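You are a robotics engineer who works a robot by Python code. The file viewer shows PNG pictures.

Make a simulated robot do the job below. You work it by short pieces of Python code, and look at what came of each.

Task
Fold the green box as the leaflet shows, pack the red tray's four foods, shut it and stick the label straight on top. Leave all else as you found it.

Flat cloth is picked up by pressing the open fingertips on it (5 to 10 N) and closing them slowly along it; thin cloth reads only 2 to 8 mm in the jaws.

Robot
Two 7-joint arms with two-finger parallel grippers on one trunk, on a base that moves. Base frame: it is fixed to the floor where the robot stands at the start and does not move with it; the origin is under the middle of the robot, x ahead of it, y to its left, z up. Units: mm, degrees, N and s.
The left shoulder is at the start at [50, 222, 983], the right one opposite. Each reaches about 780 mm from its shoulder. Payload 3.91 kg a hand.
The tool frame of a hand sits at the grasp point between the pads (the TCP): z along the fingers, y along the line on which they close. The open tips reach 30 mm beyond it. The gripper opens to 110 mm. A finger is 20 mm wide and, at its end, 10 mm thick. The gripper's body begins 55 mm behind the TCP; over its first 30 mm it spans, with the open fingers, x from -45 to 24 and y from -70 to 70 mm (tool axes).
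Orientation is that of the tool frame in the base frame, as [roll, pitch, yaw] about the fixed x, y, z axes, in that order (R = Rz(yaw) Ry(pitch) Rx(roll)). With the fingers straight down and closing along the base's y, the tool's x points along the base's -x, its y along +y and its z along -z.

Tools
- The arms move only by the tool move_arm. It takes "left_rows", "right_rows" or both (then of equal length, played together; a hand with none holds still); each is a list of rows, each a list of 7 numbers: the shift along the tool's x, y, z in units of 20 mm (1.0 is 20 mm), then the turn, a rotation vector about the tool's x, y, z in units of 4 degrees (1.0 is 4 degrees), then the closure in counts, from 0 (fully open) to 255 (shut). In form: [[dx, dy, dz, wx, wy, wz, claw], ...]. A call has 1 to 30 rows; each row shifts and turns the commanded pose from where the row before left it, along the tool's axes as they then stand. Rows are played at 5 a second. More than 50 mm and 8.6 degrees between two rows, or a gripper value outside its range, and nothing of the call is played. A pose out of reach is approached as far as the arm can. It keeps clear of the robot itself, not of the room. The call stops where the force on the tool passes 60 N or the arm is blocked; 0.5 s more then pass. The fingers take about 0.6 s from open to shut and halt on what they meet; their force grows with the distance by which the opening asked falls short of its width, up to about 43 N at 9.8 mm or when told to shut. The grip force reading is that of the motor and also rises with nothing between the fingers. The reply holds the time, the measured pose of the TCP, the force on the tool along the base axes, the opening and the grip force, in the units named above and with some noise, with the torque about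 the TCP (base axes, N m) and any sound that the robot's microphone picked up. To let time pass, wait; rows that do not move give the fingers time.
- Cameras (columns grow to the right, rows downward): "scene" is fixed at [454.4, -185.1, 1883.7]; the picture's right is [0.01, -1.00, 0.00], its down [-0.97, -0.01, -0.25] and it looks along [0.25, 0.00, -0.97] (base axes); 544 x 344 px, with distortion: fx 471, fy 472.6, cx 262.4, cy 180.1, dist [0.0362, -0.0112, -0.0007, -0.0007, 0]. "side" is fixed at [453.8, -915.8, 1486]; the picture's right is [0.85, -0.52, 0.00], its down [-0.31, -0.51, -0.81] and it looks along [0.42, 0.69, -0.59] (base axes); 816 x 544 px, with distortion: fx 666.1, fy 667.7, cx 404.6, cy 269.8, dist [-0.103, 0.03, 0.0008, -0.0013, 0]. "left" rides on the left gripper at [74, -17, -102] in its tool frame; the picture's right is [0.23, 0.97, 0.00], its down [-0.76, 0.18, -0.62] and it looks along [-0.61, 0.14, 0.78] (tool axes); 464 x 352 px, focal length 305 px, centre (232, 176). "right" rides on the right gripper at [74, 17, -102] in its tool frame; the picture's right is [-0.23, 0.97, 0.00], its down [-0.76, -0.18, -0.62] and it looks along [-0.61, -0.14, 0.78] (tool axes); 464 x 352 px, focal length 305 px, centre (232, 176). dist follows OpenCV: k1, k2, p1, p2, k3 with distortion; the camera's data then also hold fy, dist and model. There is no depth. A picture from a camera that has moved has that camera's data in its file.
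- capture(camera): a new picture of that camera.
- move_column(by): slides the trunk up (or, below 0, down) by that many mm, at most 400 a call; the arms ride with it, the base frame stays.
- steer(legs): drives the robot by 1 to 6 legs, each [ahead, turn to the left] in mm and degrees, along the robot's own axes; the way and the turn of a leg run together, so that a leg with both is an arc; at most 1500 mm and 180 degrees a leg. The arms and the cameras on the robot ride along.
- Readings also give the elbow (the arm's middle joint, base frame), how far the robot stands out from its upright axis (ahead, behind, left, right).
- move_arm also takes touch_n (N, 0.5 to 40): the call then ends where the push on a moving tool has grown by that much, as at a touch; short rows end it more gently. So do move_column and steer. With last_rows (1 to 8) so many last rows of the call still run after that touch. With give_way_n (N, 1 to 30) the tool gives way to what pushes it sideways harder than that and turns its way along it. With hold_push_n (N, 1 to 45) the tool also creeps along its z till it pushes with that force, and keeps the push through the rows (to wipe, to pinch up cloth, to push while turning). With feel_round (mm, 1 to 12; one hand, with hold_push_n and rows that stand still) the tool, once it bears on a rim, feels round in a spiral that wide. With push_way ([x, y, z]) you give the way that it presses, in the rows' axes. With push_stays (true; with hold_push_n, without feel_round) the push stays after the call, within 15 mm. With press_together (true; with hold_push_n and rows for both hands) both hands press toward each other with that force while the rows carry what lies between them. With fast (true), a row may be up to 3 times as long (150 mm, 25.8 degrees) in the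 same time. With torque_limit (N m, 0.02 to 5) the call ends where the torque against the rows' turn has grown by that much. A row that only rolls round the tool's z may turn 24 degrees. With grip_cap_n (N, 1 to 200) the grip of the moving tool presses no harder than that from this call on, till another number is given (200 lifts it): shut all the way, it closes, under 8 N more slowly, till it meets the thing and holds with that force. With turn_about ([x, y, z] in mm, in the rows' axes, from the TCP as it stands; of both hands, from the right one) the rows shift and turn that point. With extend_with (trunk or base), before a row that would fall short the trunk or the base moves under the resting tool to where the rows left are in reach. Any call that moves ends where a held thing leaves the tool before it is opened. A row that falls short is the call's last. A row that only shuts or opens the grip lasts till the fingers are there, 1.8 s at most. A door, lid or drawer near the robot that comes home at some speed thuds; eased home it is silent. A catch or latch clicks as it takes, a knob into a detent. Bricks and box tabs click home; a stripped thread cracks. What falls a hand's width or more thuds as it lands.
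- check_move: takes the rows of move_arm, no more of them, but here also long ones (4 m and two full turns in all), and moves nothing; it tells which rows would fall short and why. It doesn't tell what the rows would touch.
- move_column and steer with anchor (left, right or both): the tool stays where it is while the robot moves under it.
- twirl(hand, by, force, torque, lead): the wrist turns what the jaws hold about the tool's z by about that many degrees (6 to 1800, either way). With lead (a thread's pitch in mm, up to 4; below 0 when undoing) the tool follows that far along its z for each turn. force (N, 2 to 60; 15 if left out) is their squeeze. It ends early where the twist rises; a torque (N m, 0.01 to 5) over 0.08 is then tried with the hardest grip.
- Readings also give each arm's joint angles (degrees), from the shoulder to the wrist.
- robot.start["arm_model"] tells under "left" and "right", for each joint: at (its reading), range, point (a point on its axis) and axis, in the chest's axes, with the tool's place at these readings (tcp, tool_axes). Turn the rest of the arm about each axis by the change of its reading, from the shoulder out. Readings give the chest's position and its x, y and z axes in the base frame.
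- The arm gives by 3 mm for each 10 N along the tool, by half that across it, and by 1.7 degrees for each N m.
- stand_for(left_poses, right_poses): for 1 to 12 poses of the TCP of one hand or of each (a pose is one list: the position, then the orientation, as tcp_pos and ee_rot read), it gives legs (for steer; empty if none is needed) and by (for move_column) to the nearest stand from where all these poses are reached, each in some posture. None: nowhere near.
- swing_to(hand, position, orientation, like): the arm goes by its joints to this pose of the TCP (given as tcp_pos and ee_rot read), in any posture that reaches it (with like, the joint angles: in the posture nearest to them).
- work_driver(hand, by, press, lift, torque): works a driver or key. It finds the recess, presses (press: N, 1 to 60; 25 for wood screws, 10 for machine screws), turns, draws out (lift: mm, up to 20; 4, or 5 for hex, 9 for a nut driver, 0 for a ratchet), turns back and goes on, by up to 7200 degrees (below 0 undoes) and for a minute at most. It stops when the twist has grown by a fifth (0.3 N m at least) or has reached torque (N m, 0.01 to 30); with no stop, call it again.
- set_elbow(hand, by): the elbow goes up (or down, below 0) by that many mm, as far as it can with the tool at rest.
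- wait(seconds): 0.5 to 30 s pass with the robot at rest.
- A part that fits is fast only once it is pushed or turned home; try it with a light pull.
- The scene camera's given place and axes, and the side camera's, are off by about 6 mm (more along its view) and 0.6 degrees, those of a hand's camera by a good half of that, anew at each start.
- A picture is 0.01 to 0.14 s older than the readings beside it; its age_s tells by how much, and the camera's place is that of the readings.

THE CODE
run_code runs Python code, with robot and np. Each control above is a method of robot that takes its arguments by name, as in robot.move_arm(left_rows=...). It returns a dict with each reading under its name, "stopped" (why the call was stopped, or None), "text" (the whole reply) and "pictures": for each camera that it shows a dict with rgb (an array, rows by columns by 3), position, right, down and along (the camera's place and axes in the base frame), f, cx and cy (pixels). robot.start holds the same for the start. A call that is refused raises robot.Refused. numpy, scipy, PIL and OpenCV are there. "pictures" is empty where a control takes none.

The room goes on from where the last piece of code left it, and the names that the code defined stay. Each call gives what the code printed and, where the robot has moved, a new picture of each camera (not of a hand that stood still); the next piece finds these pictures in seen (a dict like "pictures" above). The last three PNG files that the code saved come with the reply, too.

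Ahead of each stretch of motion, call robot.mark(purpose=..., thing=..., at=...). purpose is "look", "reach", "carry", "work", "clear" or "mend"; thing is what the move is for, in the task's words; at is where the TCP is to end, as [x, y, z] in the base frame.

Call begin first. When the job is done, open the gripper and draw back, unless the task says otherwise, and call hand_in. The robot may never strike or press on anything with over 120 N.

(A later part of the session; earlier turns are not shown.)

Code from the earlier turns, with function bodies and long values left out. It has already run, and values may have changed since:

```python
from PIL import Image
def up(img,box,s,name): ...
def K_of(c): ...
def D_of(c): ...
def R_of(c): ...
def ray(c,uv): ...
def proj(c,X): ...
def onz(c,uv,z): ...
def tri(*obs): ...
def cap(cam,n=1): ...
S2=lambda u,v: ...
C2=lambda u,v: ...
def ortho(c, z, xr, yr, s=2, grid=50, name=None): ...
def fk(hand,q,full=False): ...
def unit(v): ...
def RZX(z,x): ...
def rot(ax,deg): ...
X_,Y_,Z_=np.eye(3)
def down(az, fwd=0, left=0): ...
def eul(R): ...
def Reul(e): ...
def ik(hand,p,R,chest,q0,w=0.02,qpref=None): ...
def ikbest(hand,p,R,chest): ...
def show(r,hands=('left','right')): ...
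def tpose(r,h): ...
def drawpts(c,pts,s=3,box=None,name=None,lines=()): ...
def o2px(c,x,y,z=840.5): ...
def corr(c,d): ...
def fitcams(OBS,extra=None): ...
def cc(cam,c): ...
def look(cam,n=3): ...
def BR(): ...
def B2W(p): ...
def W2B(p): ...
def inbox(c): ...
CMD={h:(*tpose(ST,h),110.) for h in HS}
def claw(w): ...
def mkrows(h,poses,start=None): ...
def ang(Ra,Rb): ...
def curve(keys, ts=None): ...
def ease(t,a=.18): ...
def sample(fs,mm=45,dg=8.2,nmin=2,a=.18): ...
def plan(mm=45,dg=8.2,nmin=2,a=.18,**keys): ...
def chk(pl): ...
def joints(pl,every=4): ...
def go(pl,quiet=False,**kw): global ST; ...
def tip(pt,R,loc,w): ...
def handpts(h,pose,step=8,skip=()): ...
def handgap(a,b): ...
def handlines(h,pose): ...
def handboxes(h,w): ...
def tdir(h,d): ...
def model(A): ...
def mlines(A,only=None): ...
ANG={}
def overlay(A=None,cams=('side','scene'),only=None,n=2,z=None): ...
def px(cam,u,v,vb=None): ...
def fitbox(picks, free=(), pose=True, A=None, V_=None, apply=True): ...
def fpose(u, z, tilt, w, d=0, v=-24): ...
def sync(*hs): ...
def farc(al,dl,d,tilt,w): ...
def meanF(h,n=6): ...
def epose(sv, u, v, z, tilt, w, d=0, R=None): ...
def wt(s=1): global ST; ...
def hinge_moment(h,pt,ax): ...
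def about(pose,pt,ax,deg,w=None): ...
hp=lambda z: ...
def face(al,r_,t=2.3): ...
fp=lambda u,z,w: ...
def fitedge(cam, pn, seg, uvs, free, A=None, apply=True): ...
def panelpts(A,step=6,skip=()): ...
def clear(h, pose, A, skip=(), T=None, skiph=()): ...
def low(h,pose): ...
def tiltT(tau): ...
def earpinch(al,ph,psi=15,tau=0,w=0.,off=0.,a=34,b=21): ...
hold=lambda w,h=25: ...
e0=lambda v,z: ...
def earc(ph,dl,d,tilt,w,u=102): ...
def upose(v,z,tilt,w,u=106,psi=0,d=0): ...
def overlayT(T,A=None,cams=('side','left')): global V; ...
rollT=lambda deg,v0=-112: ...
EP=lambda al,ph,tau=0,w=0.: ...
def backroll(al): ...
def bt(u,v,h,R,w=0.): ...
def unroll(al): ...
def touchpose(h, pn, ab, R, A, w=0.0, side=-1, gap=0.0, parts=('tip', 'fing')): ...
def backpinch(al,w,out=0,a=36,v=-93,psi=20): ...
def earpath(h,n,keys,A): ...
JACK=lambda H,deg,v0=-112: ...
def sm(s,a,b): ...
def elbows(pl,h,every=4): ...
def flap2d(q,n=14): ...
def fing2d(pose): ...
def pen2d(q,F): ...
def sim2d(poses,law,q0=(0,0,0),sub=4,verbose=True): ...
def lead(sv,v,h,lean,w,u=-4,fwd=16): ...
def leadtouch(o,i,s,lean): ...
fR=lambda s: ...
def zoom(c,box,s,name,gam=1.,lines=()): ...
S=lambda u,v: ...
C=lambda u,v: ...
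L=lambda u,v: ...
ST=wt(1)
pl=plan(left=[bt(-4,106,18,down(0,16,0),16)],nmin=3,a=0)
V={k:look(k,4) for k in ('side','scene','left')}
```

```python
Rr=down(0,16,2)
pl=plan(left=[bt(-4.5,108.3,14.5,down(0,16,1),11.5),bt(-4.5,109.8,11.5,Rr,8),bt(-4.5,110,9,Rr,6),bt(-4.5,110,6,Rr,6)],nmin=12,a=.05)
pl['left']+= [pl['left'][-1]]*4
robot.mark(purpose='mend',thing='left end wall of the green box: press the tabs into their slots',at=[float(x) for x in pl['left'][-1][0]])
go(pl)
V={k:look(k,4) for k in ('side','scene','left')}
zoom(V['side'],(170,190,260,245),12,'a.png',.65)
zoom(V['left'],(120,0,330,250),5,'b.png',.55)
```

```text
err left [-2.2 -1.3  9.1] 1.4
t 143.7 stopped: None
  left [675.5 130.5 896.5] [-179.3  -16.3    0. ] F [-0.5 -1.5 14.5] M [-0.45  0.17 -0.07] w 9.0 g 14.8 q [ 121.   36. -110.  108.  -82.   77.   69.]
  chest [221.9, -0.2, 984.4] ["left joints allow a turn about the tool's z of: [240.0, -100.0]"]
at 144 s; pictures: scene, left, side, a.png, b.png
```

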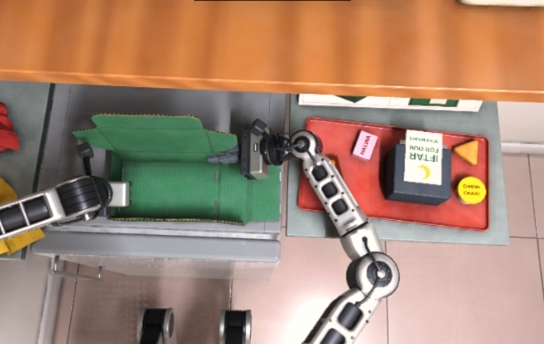

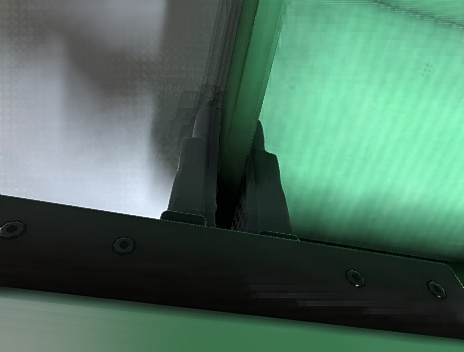

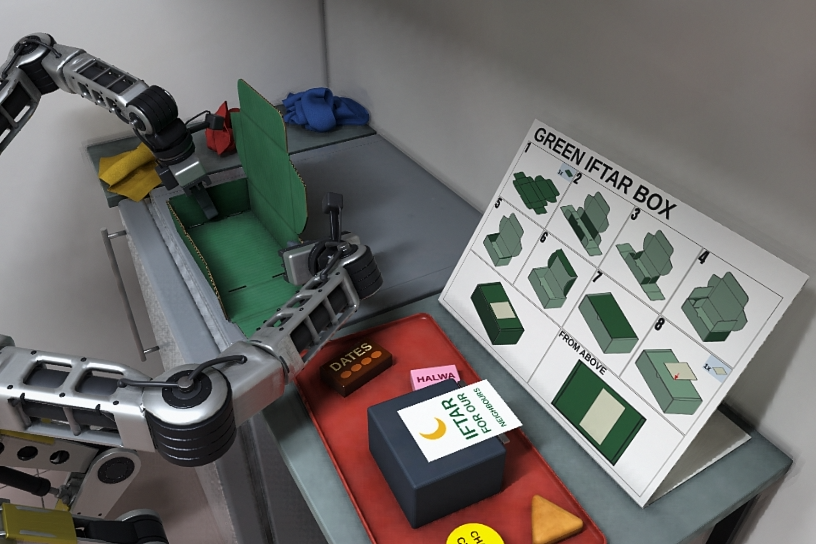

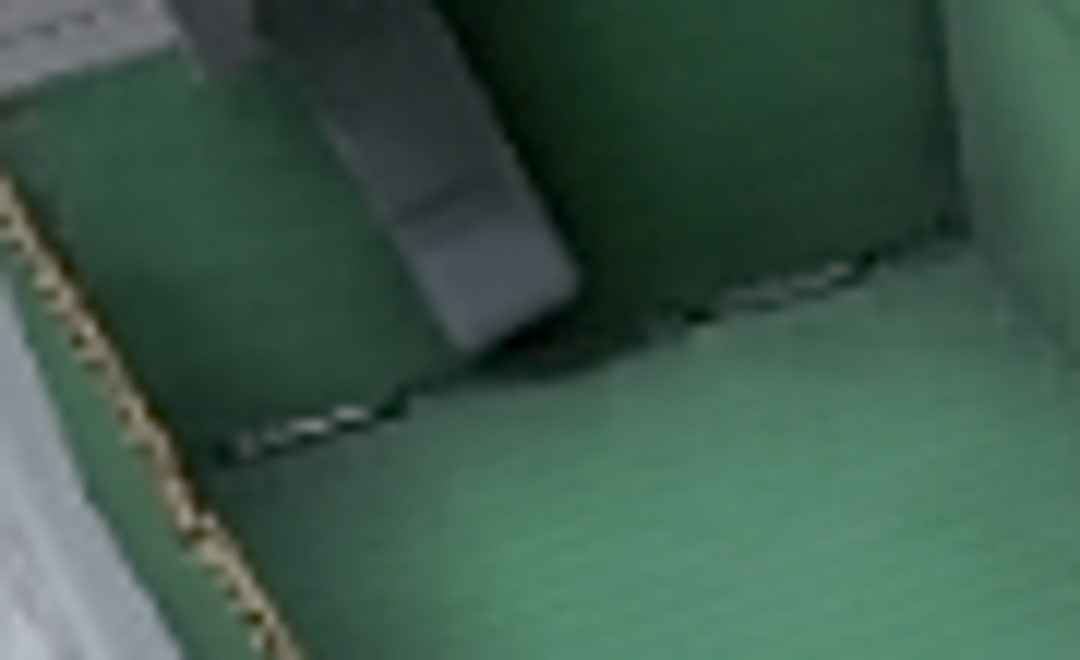

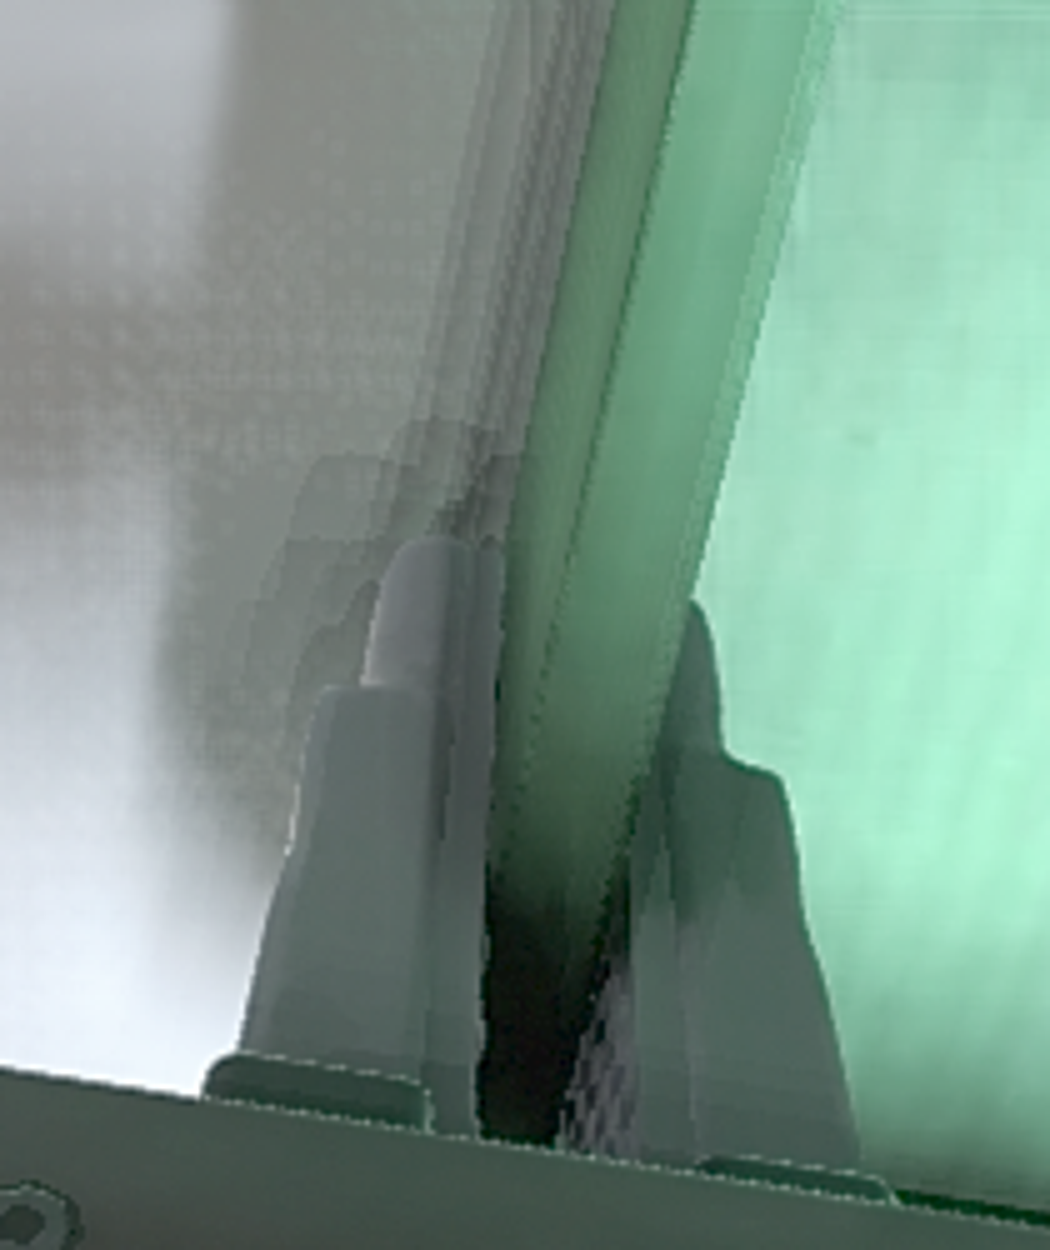

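```python
Rr=down(0,16,2)
pl=plan(left=[bt(-4.5,115,6,Rr,9),bt(-4.5,120,5,Rr,14),bt(-4.5,121,2,Rr,15)],nmin=10,a=.05)
pl['left']+= [pl['left'][-1]]*5
go(pl); show(ST,('right',))
V={k:look(k,4) for k in ('side','scene','left')}
zoom(V['side'],(160,175,260,245),11,'a.png',.65)
zoom(V['left'],(120,0,330,250),5,'b.png',.55)
```

```text
err left [-1.3 -1.8  3.6] 1.1
t 146.8 stopped: None
  left [676.3 141.  887. ] [-178.9  -16.2   -0.3] F [ 0.5 -9.8  5.8] M [-0.34 -0.08 -0.05] w 16.3 g 4.5 q [ 121.   38. -111.  109.  -83.   76.   68.]
  chest [222.3, -0.1, 984.4] ["left joints allow a turn about the tool's z of: [240.0, -100.0]"]
t 146.8 stopped: None
  right [761.6 -94.1 897.1] [-174.6  -69.8   85.5] F [-2.7  9.1 -0.4] M [ 0.    0.01 -0.24] w 2.4 g 43.1 q [ 83.  41. -83.  73. -29.  62. -76.]
  chest [222.3, -0.1, 984.4] ["left joints allow a turn about the tool's z of: [240.0, -100.0]"]
at 147 s; pictures: scene, right, left, side, a.png, b.png
```

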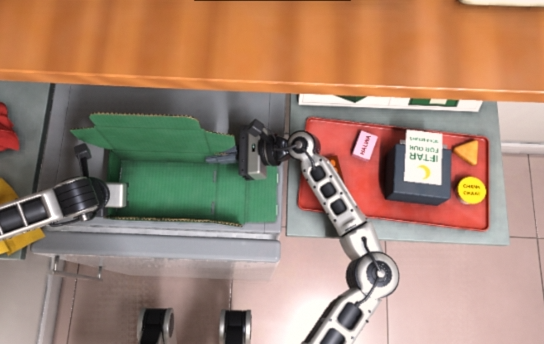

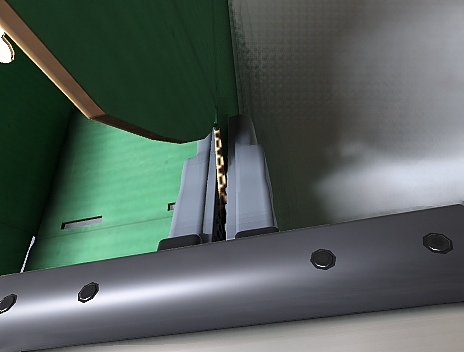

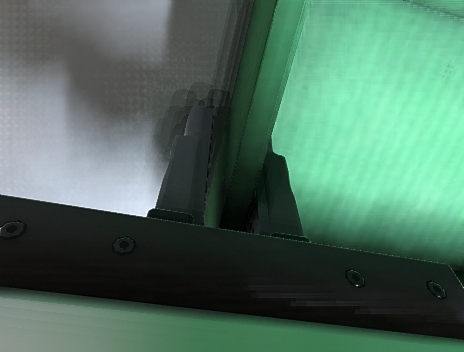

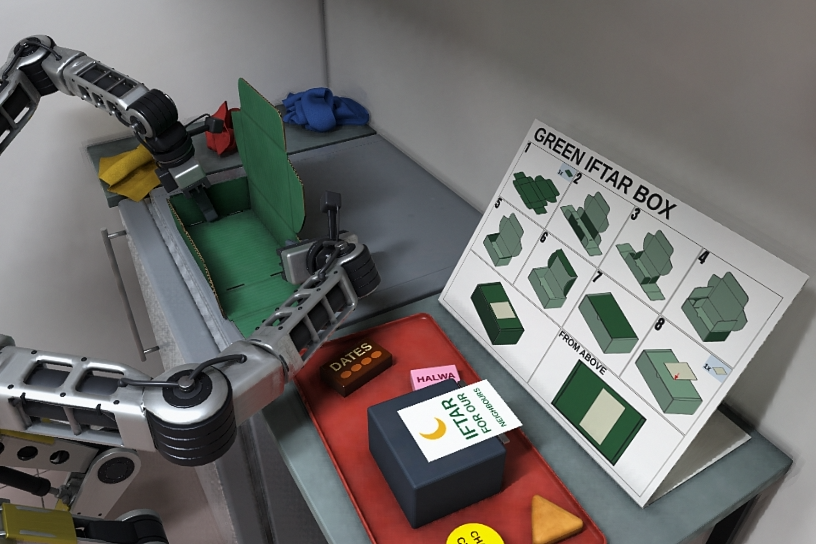

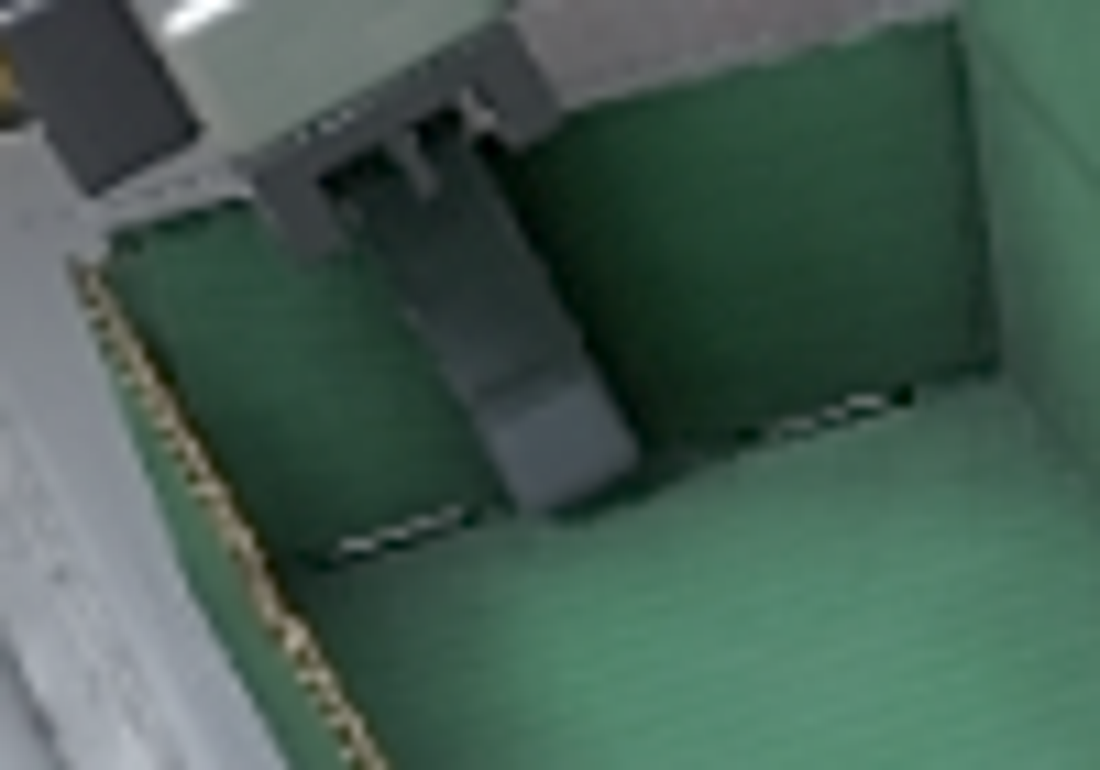

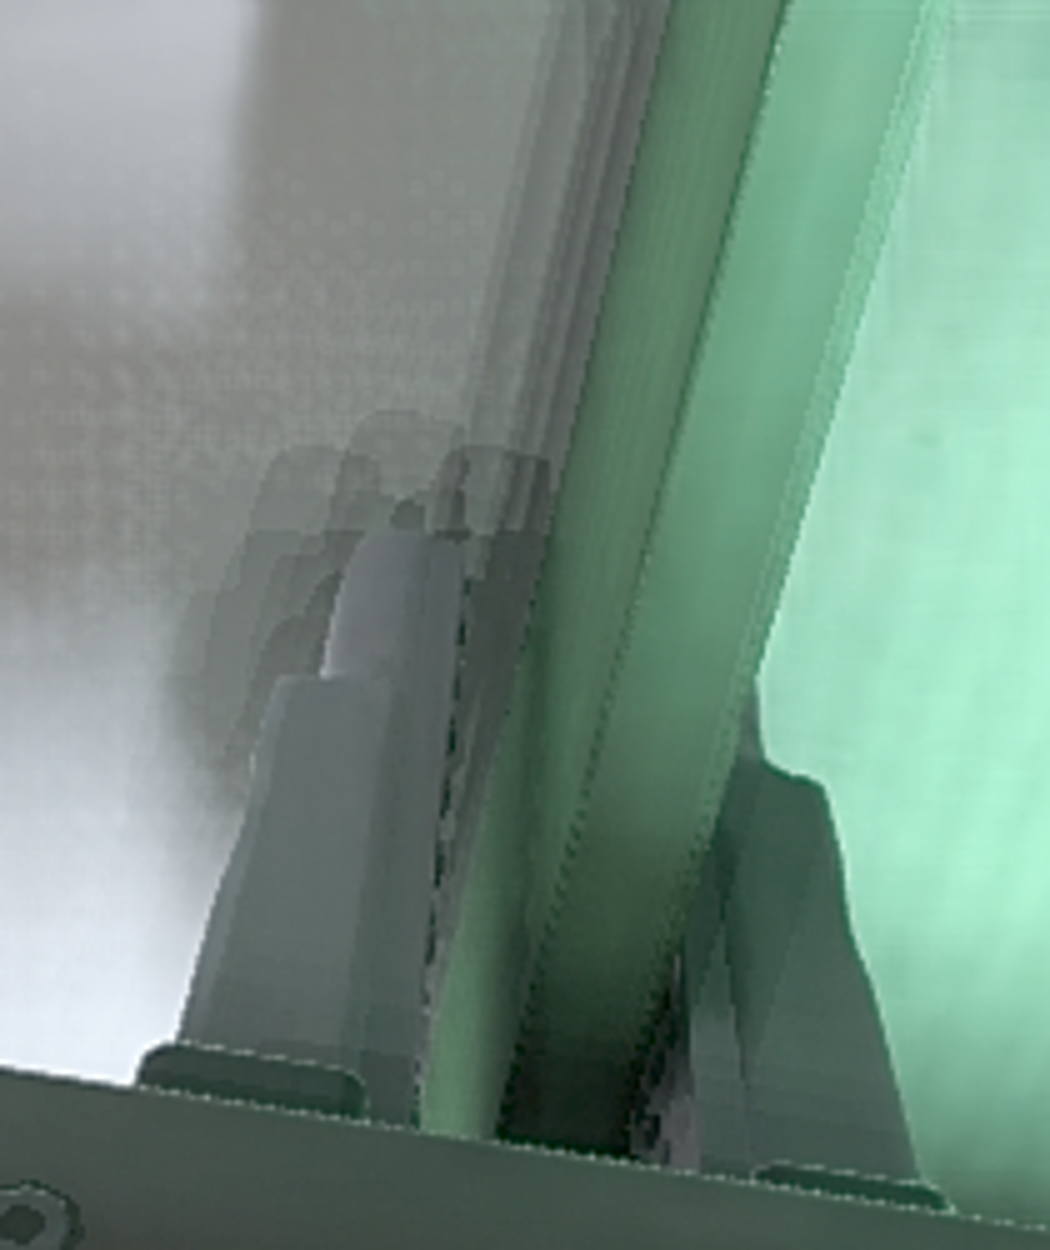

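```python
pl=plan(left=[bt(-5,115,5,down(0,16,1),16),bt(-5,108.5,7,down(0,16,0),19)],nmin=6,a=.1)
pl['left']+= [pl['left'][-1]]*3
robot.mark(purpose='work',thing='left end wall of the green box: check that the tabs hold',at=[float(x) for x in pl['left'][-1][0]])
go(pl); show(ST,('right',))
V={k:look(k,4) for k in ('side','scene','left')}
zoom(V['side'],(160,175,260,245),11,'a.png',.65)
zoom(V['left'],(120,0,330,250),5,'b.png',.55)
```

```text
err left [-1.   1.6  0.2] 0.3
t 148.7 stopped: None
  left [676.2 132.9 888.6] [179.7 -15.9   0.6] F [-0.4 -2.1 -0.1] M [-0.04  0.02  0.  ] w 19.5 g 1.0 q [ 120.   37. -110.  109.  -82.   76.   70.]
  chest [222.6, -0.0, 984.4] ["left joints allow a turn about the tool's z of: [240.0, -100.0]"]
t 148.7 stopped: None
  right [762.7 -98.  897.3] [-174.5  -69.9   85.3] F [-0.7  1.5 -0.6] M [ 0.08  0.05 -0.08] w 2.4 g 43.1 q [ 83.  42. -82.  72. -29.  63. -76.]
  chest [222.6, -0.0, 984.4] ["left joints allow a turn about the tool's z of: [240.0, -100.0]"]
at 149 s; pictures: scene, right, left, side, a.png, b.png
```

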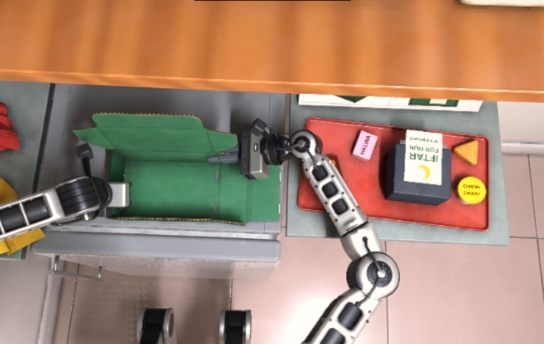

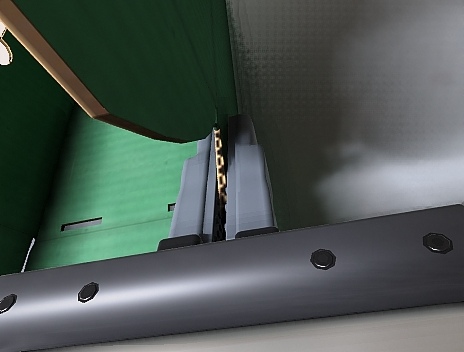

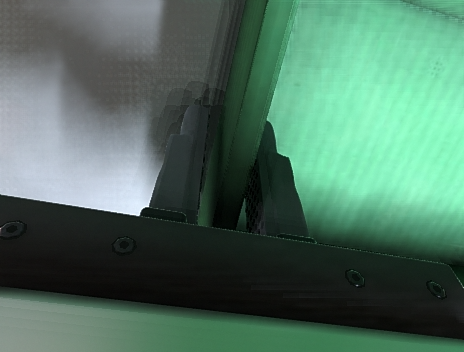

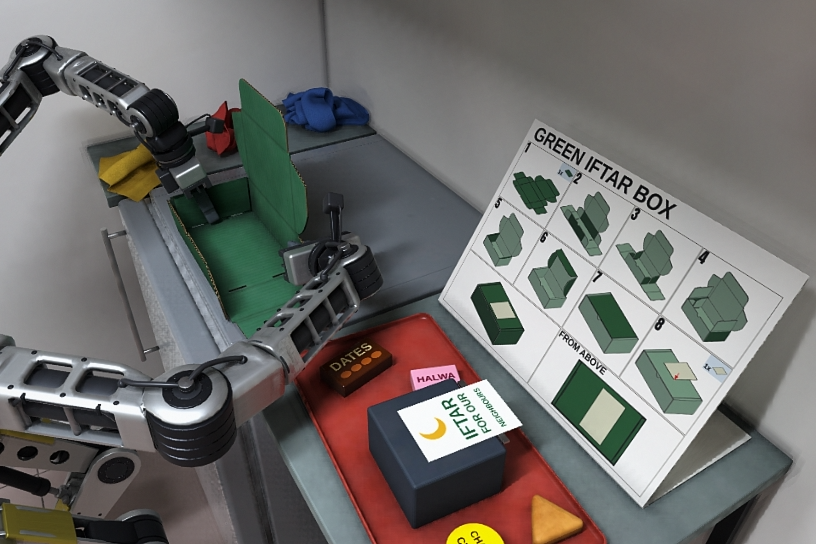

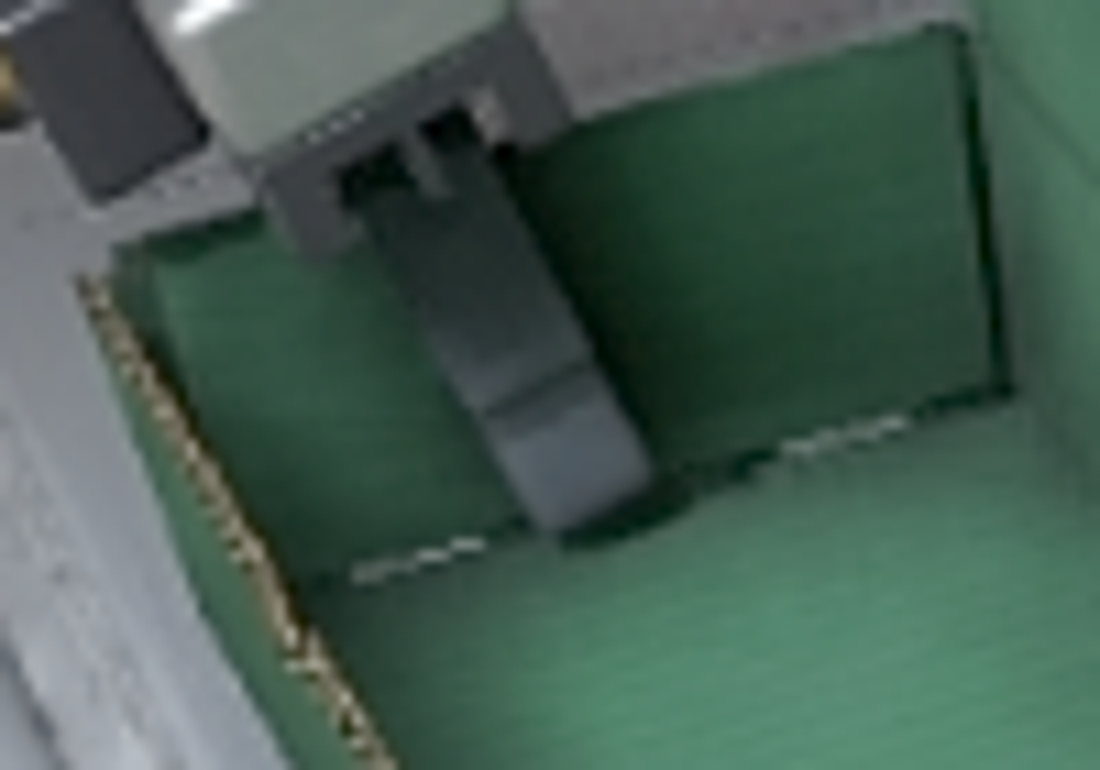

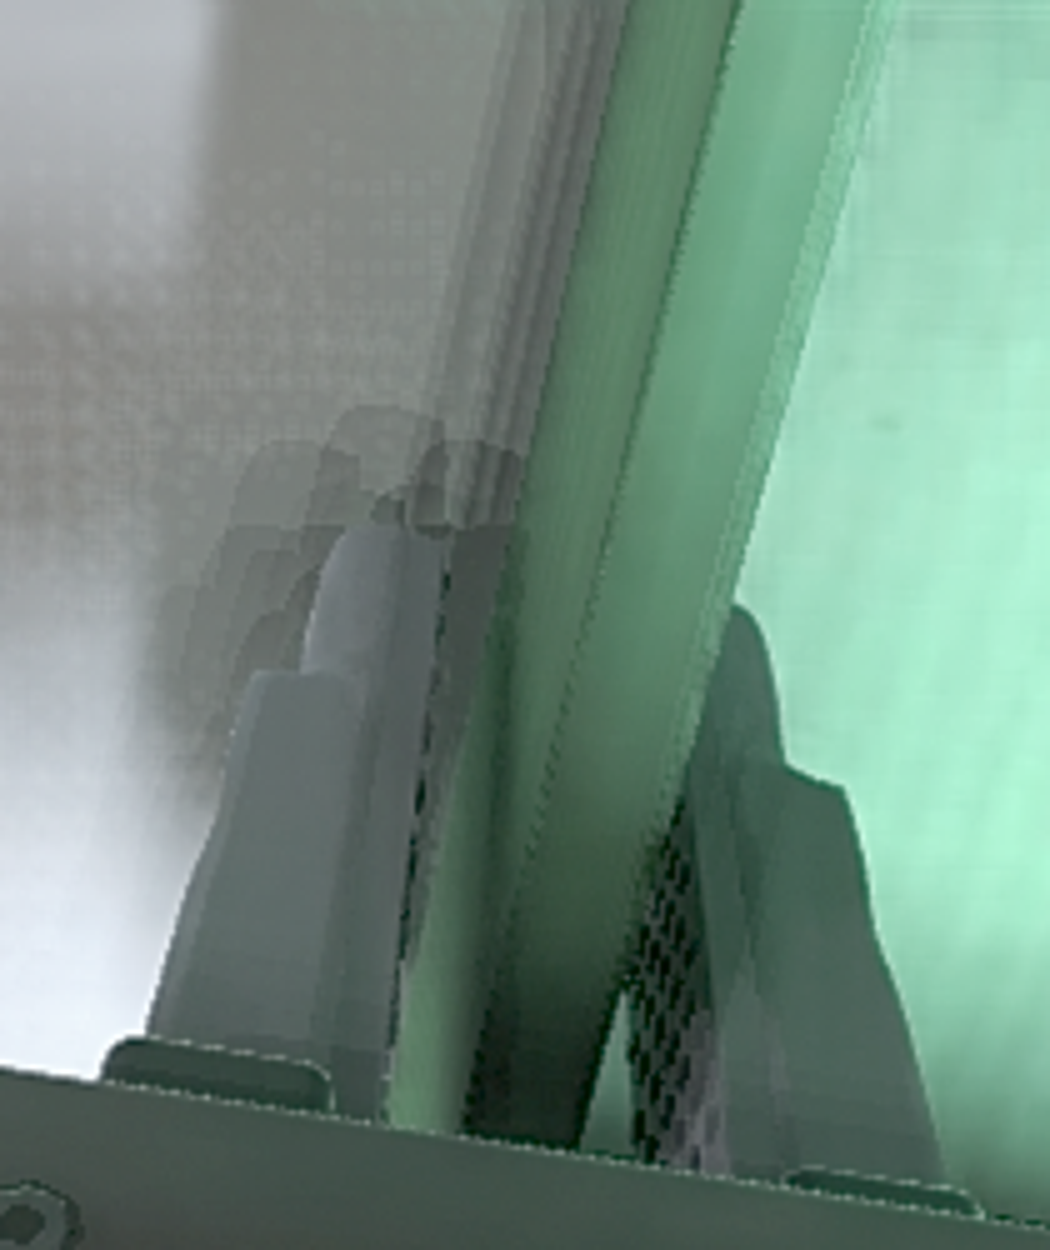

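```python
cR=look('right',8)
a=ortho(cR,852.6,(620,740),(-130,-40),9,10); Image.fromarray((255*(a/255.)**.8).astype(np.uint8)).save('a.png')
zoom(cR,(0,170,200,290),6,'b.png',.8)
cS=look('side',8); zoom(cS,(465,150,770,340),4,'c.png',1)
```

```text
at 149 s; pictures: a.png, b.png, c.png
```

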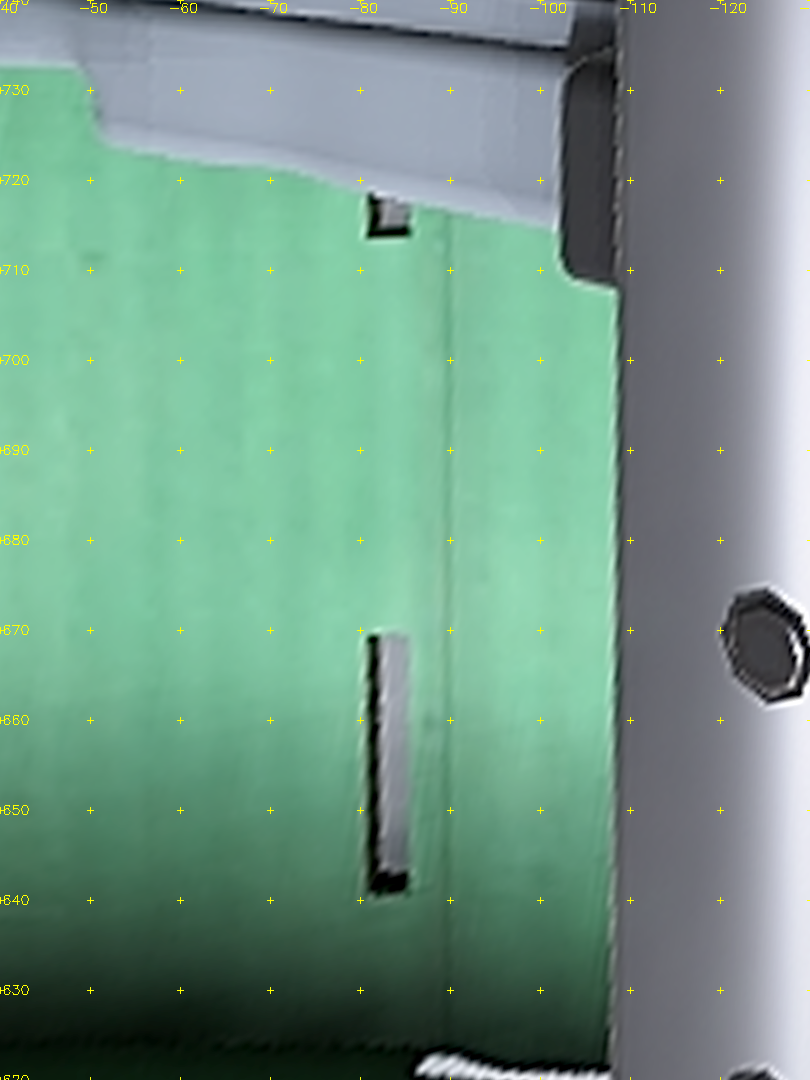

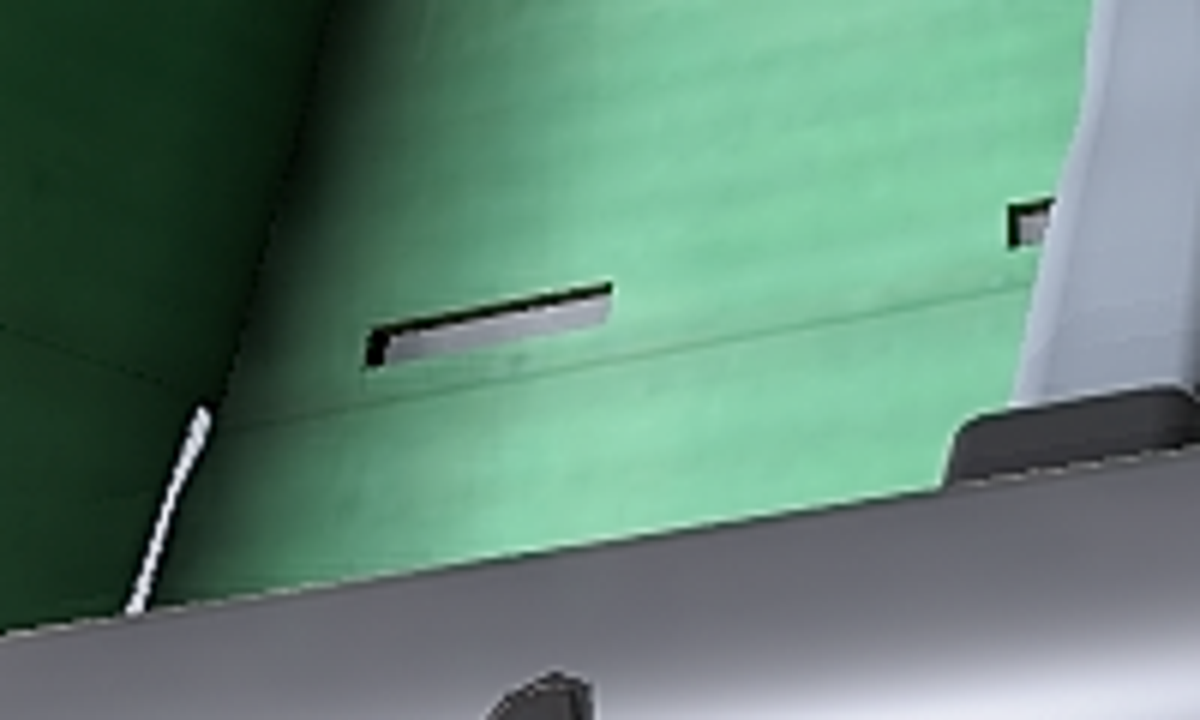

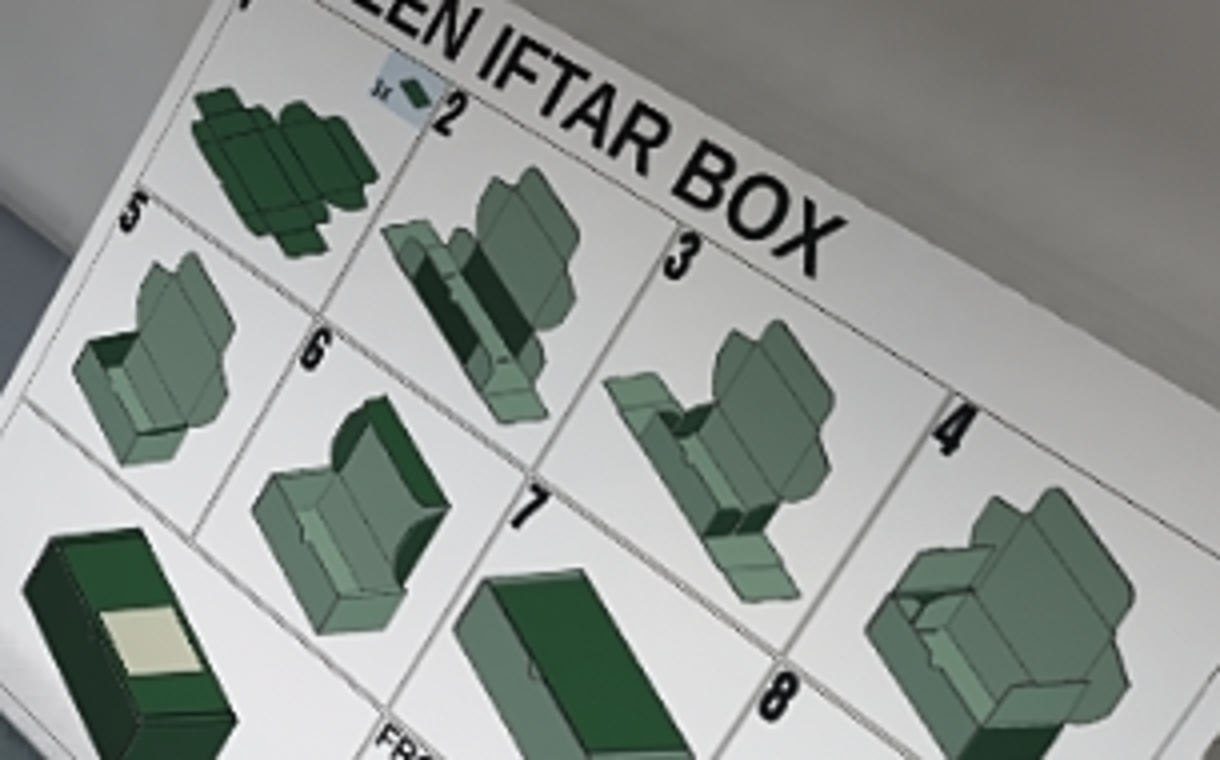

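```python
c=V['left']; o=W2B(np.array(c['position'])); print('cam',o.round(1))
for nm,h,uvs in [('foot',-1.3,[(625,2),(515,560),(400,960)]),('top outer',64.7,[(742,2),(545,800),(465,1125)]),('top inner',64.7,[(895,2),(735,600),(580,1140)])]:
    print(nm,[(o+(BR().T@ray(c,L(*uv)))*(h-o[2])/(BR().T@ray(c,L(*uv)))[2]).round(1) for uv in uvs])
S2=lambda u,v:np.array([160+u/11,175+v/11])
X=onz(V['side'],S2(88,282),852.6+63.3); print('F corner',W2B(X).round(1))
print(W2B(CMD['left'][0]+CMD['left'][1][:,2]*30))
```

```text
cam [ 30.1 125.4 155.2]
foot [array([ 51.5, 113.1,  -1.3]), array([  0.5, 112.2,  -1.3]), array([-46.7, 115.4,  -1.3])]
top outer [array([ 43.9, 112.3,  64.7]), array([ -1.5, 112.7,  64.7]), array([-26. , 112.9,  64.7])]
top inner [array([ 45.8, 104.4,  64.7]), array([ 13.4, 104.2,  64.7]), array([-25.7, 104.7,  64.7])]
F corner [-74.  108.1  63.3]
[ -5.  108.5   7. ]
at 149 s; pictures: none, as the robot has not moved
```

```python
Rr=down(0,16,0)
p1=plan(left=[bt(-5,108.3,11,Rr,11),bt(-5,108.3,11.5,Rr,7)],nmin=5,a=.1)['left']
p2=[bt(-5,108.3,h,Rr,7) for h in np.linspace(11.5,-9,12)]
pl={'left':p1+p2+[p2[-1]]*5}
robot.mark(purpose='mend',thing='left end wall of the green box: press the tabs into their slots',at=[float(x) for x in bt(-5,108.3,4,Rr,7)[0]])
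go(pl); show(ST,('right',))
V={k:look(k,4) for k in ('side','scene','left')}
zoom(V['side'],(160,175,260,245),11,'a.png',.65)
zoom(V['left'],(120,0,330,250),5,'b.png',.55)
```

```text
err left [-0.8  1.3 14.8] 0.9
t 153.5 stopped: None
  left [676.4 132.4 887.2] [179.8 -16.8   0.2] F [-2.2  1.9 25.3] M [ 0.18  0.   -0.14] w 8.5 g 23.1 q [ 120.   37. -110.  109.  -84.   76.   70.]
  chest [222.4, 0.4, 984.3] ["left joints allow a turn about the tool's z of: [240.0, -100.0]"]
t 153.5 stopped: None
  right [762.  -98.  899.2] [-174.9  -69.7   85.6] F [1.5 1.9 0.2] M [-0.1   0.02 -0.17] w 2.4 g 43.2 q [ 83.  42. -83.  72. -29.  63. -76.]
  chest [222.4, 0.4, 984.3] ["left joints allow a turn about the tool's z of: [240.0, -100.0]"]
at 154 s; pictures: scene, left, side, a.png, b.png
```

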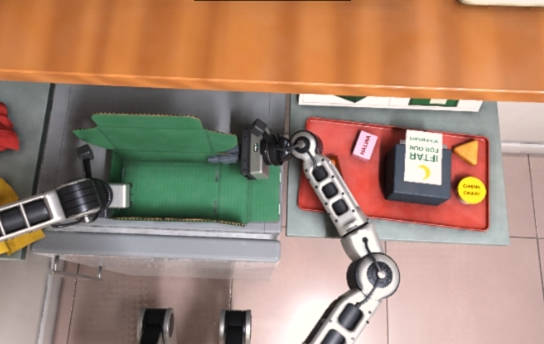

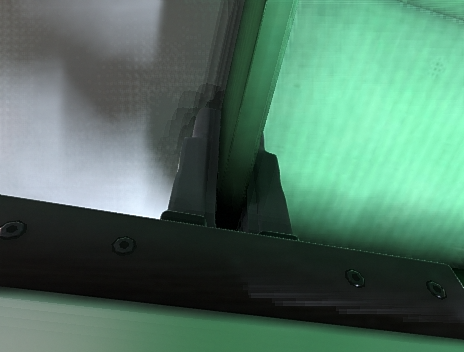

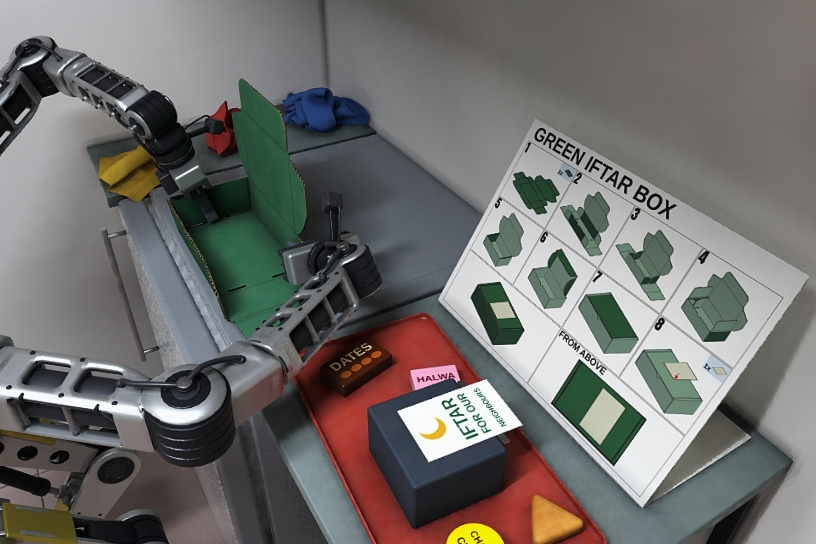

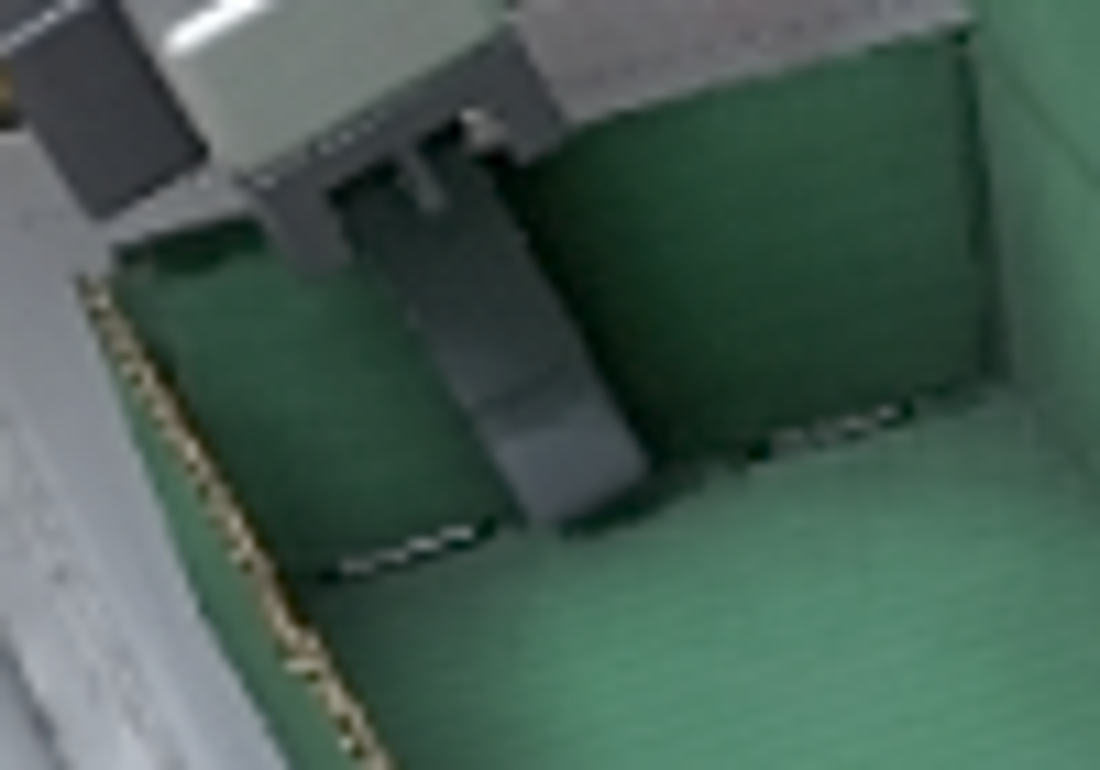

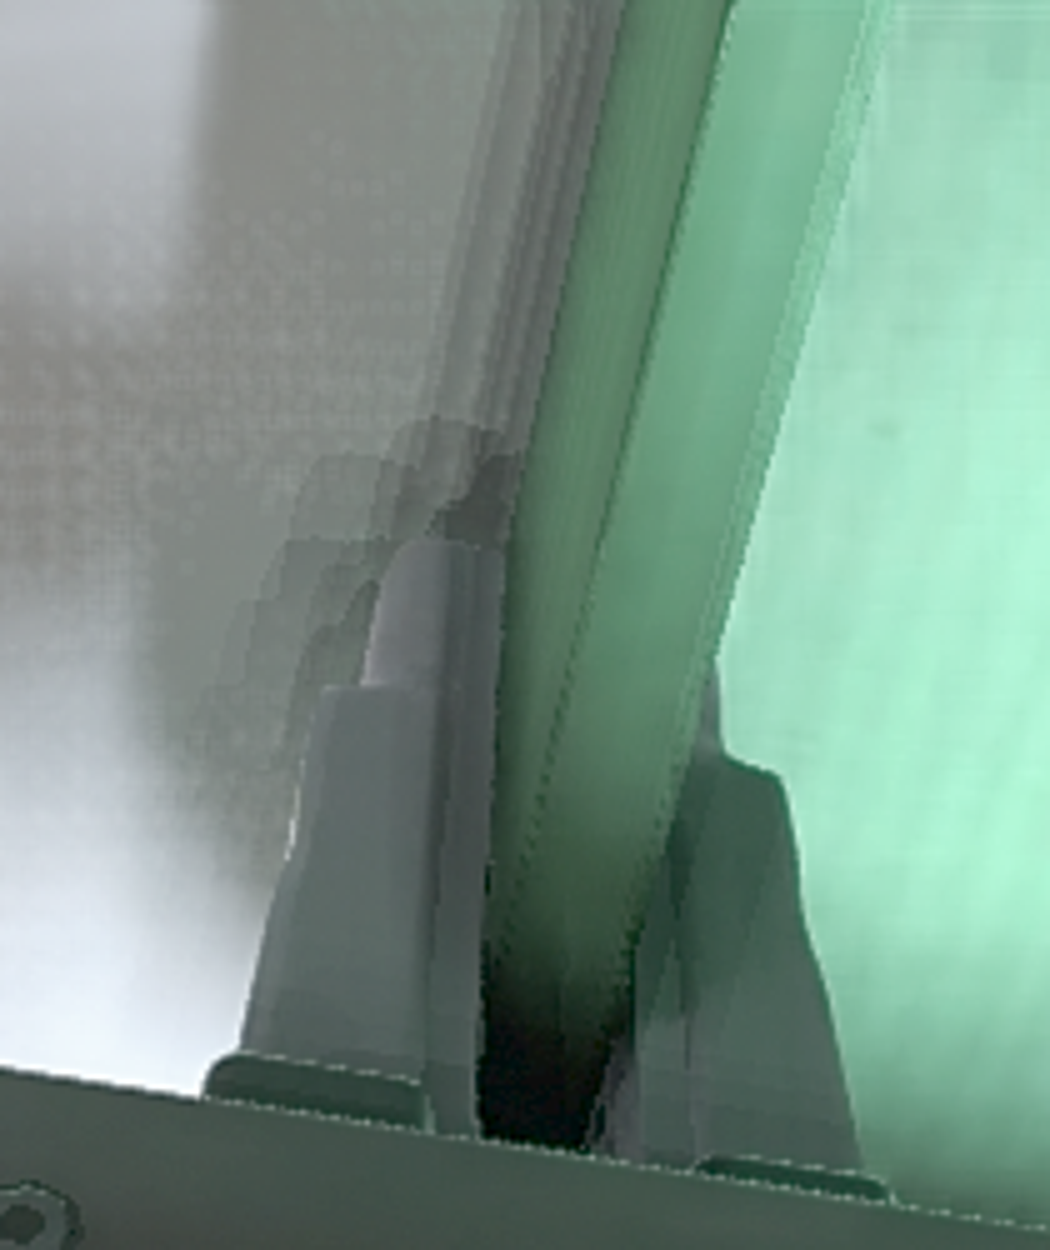

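```python
P0=bt(-5,108.3,-3,down(0,16,0),0); piv=B2W([-12,108.5,30])
ps=[about(P0,piv,BR()@X_,a,0) for a in (0,0,0,.7,1.4,2.1,2.8,3.5,4.2,4.2,4.2,4.2,4.2)]
go({'left':ps}); show(ST,('right',)); print(list(ST))
V={k:look(k,4) for k in ('side','left')}
zoom(V['side'],(160,175,260,245),11,'a.png',.65)
zoom(V['left'],(120,0,330,250),5,'b.png',.55)
```

```text
err left [-0.7  0.7  8.6] 3.3
t 156.2 stopped: None
  left [676.5 132.1 887. ] [-179.   -16.6   -0.3] F [-3.1  2.  12.9] M [-1.63 -0.29 -0.37] w 8.5 g 43.4 q [ 120.   36. -110.  109.  -84.   76.   70.]
  chest [222.0, -0.0, 982.2] ["left joints allow a turn about the tool's z of: [240.0, -100.0]"]
t 156.2 stopped: None
  right [762.4 -98.5 898.2] [-174.7  -70.    85.5] F [ 1.  -1.3 -2.9] M [ 0.09  0.04 -0.11] w 2.4 g 42.7 q [ 83.  42. -82.  72. -29.  63. -76.]
  chest [222.0, -0.0, 982.2] ["left joints allow a turn about the tool's z of: [240.0, -100.0]"]
['stopped', 'text', 'time_s', 'left_tcp_pos', 'left_ee_rot', 'left_wrist_force', 'left_mean force', 'left_moment', 'left_gripper_width', 'left_finger_force', 'left_joint angles', 'left_elbow', 'right_tcp_pos', 'right_ee_rot', 'right_wrist_force', 'right_mean force', 'right_moment', 'right_gripper_width', 'right_finger_force', 'right_joint angles', 'right_elbow', "left joints allow a turn about the tool's z of", 'trunk travel left (down, up)', 'robot x, y, heading', 'stands out', 'chest position', 'chest axes', 'pictures']
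at 156 s; pictures: scene, side, a.png, b.png
```

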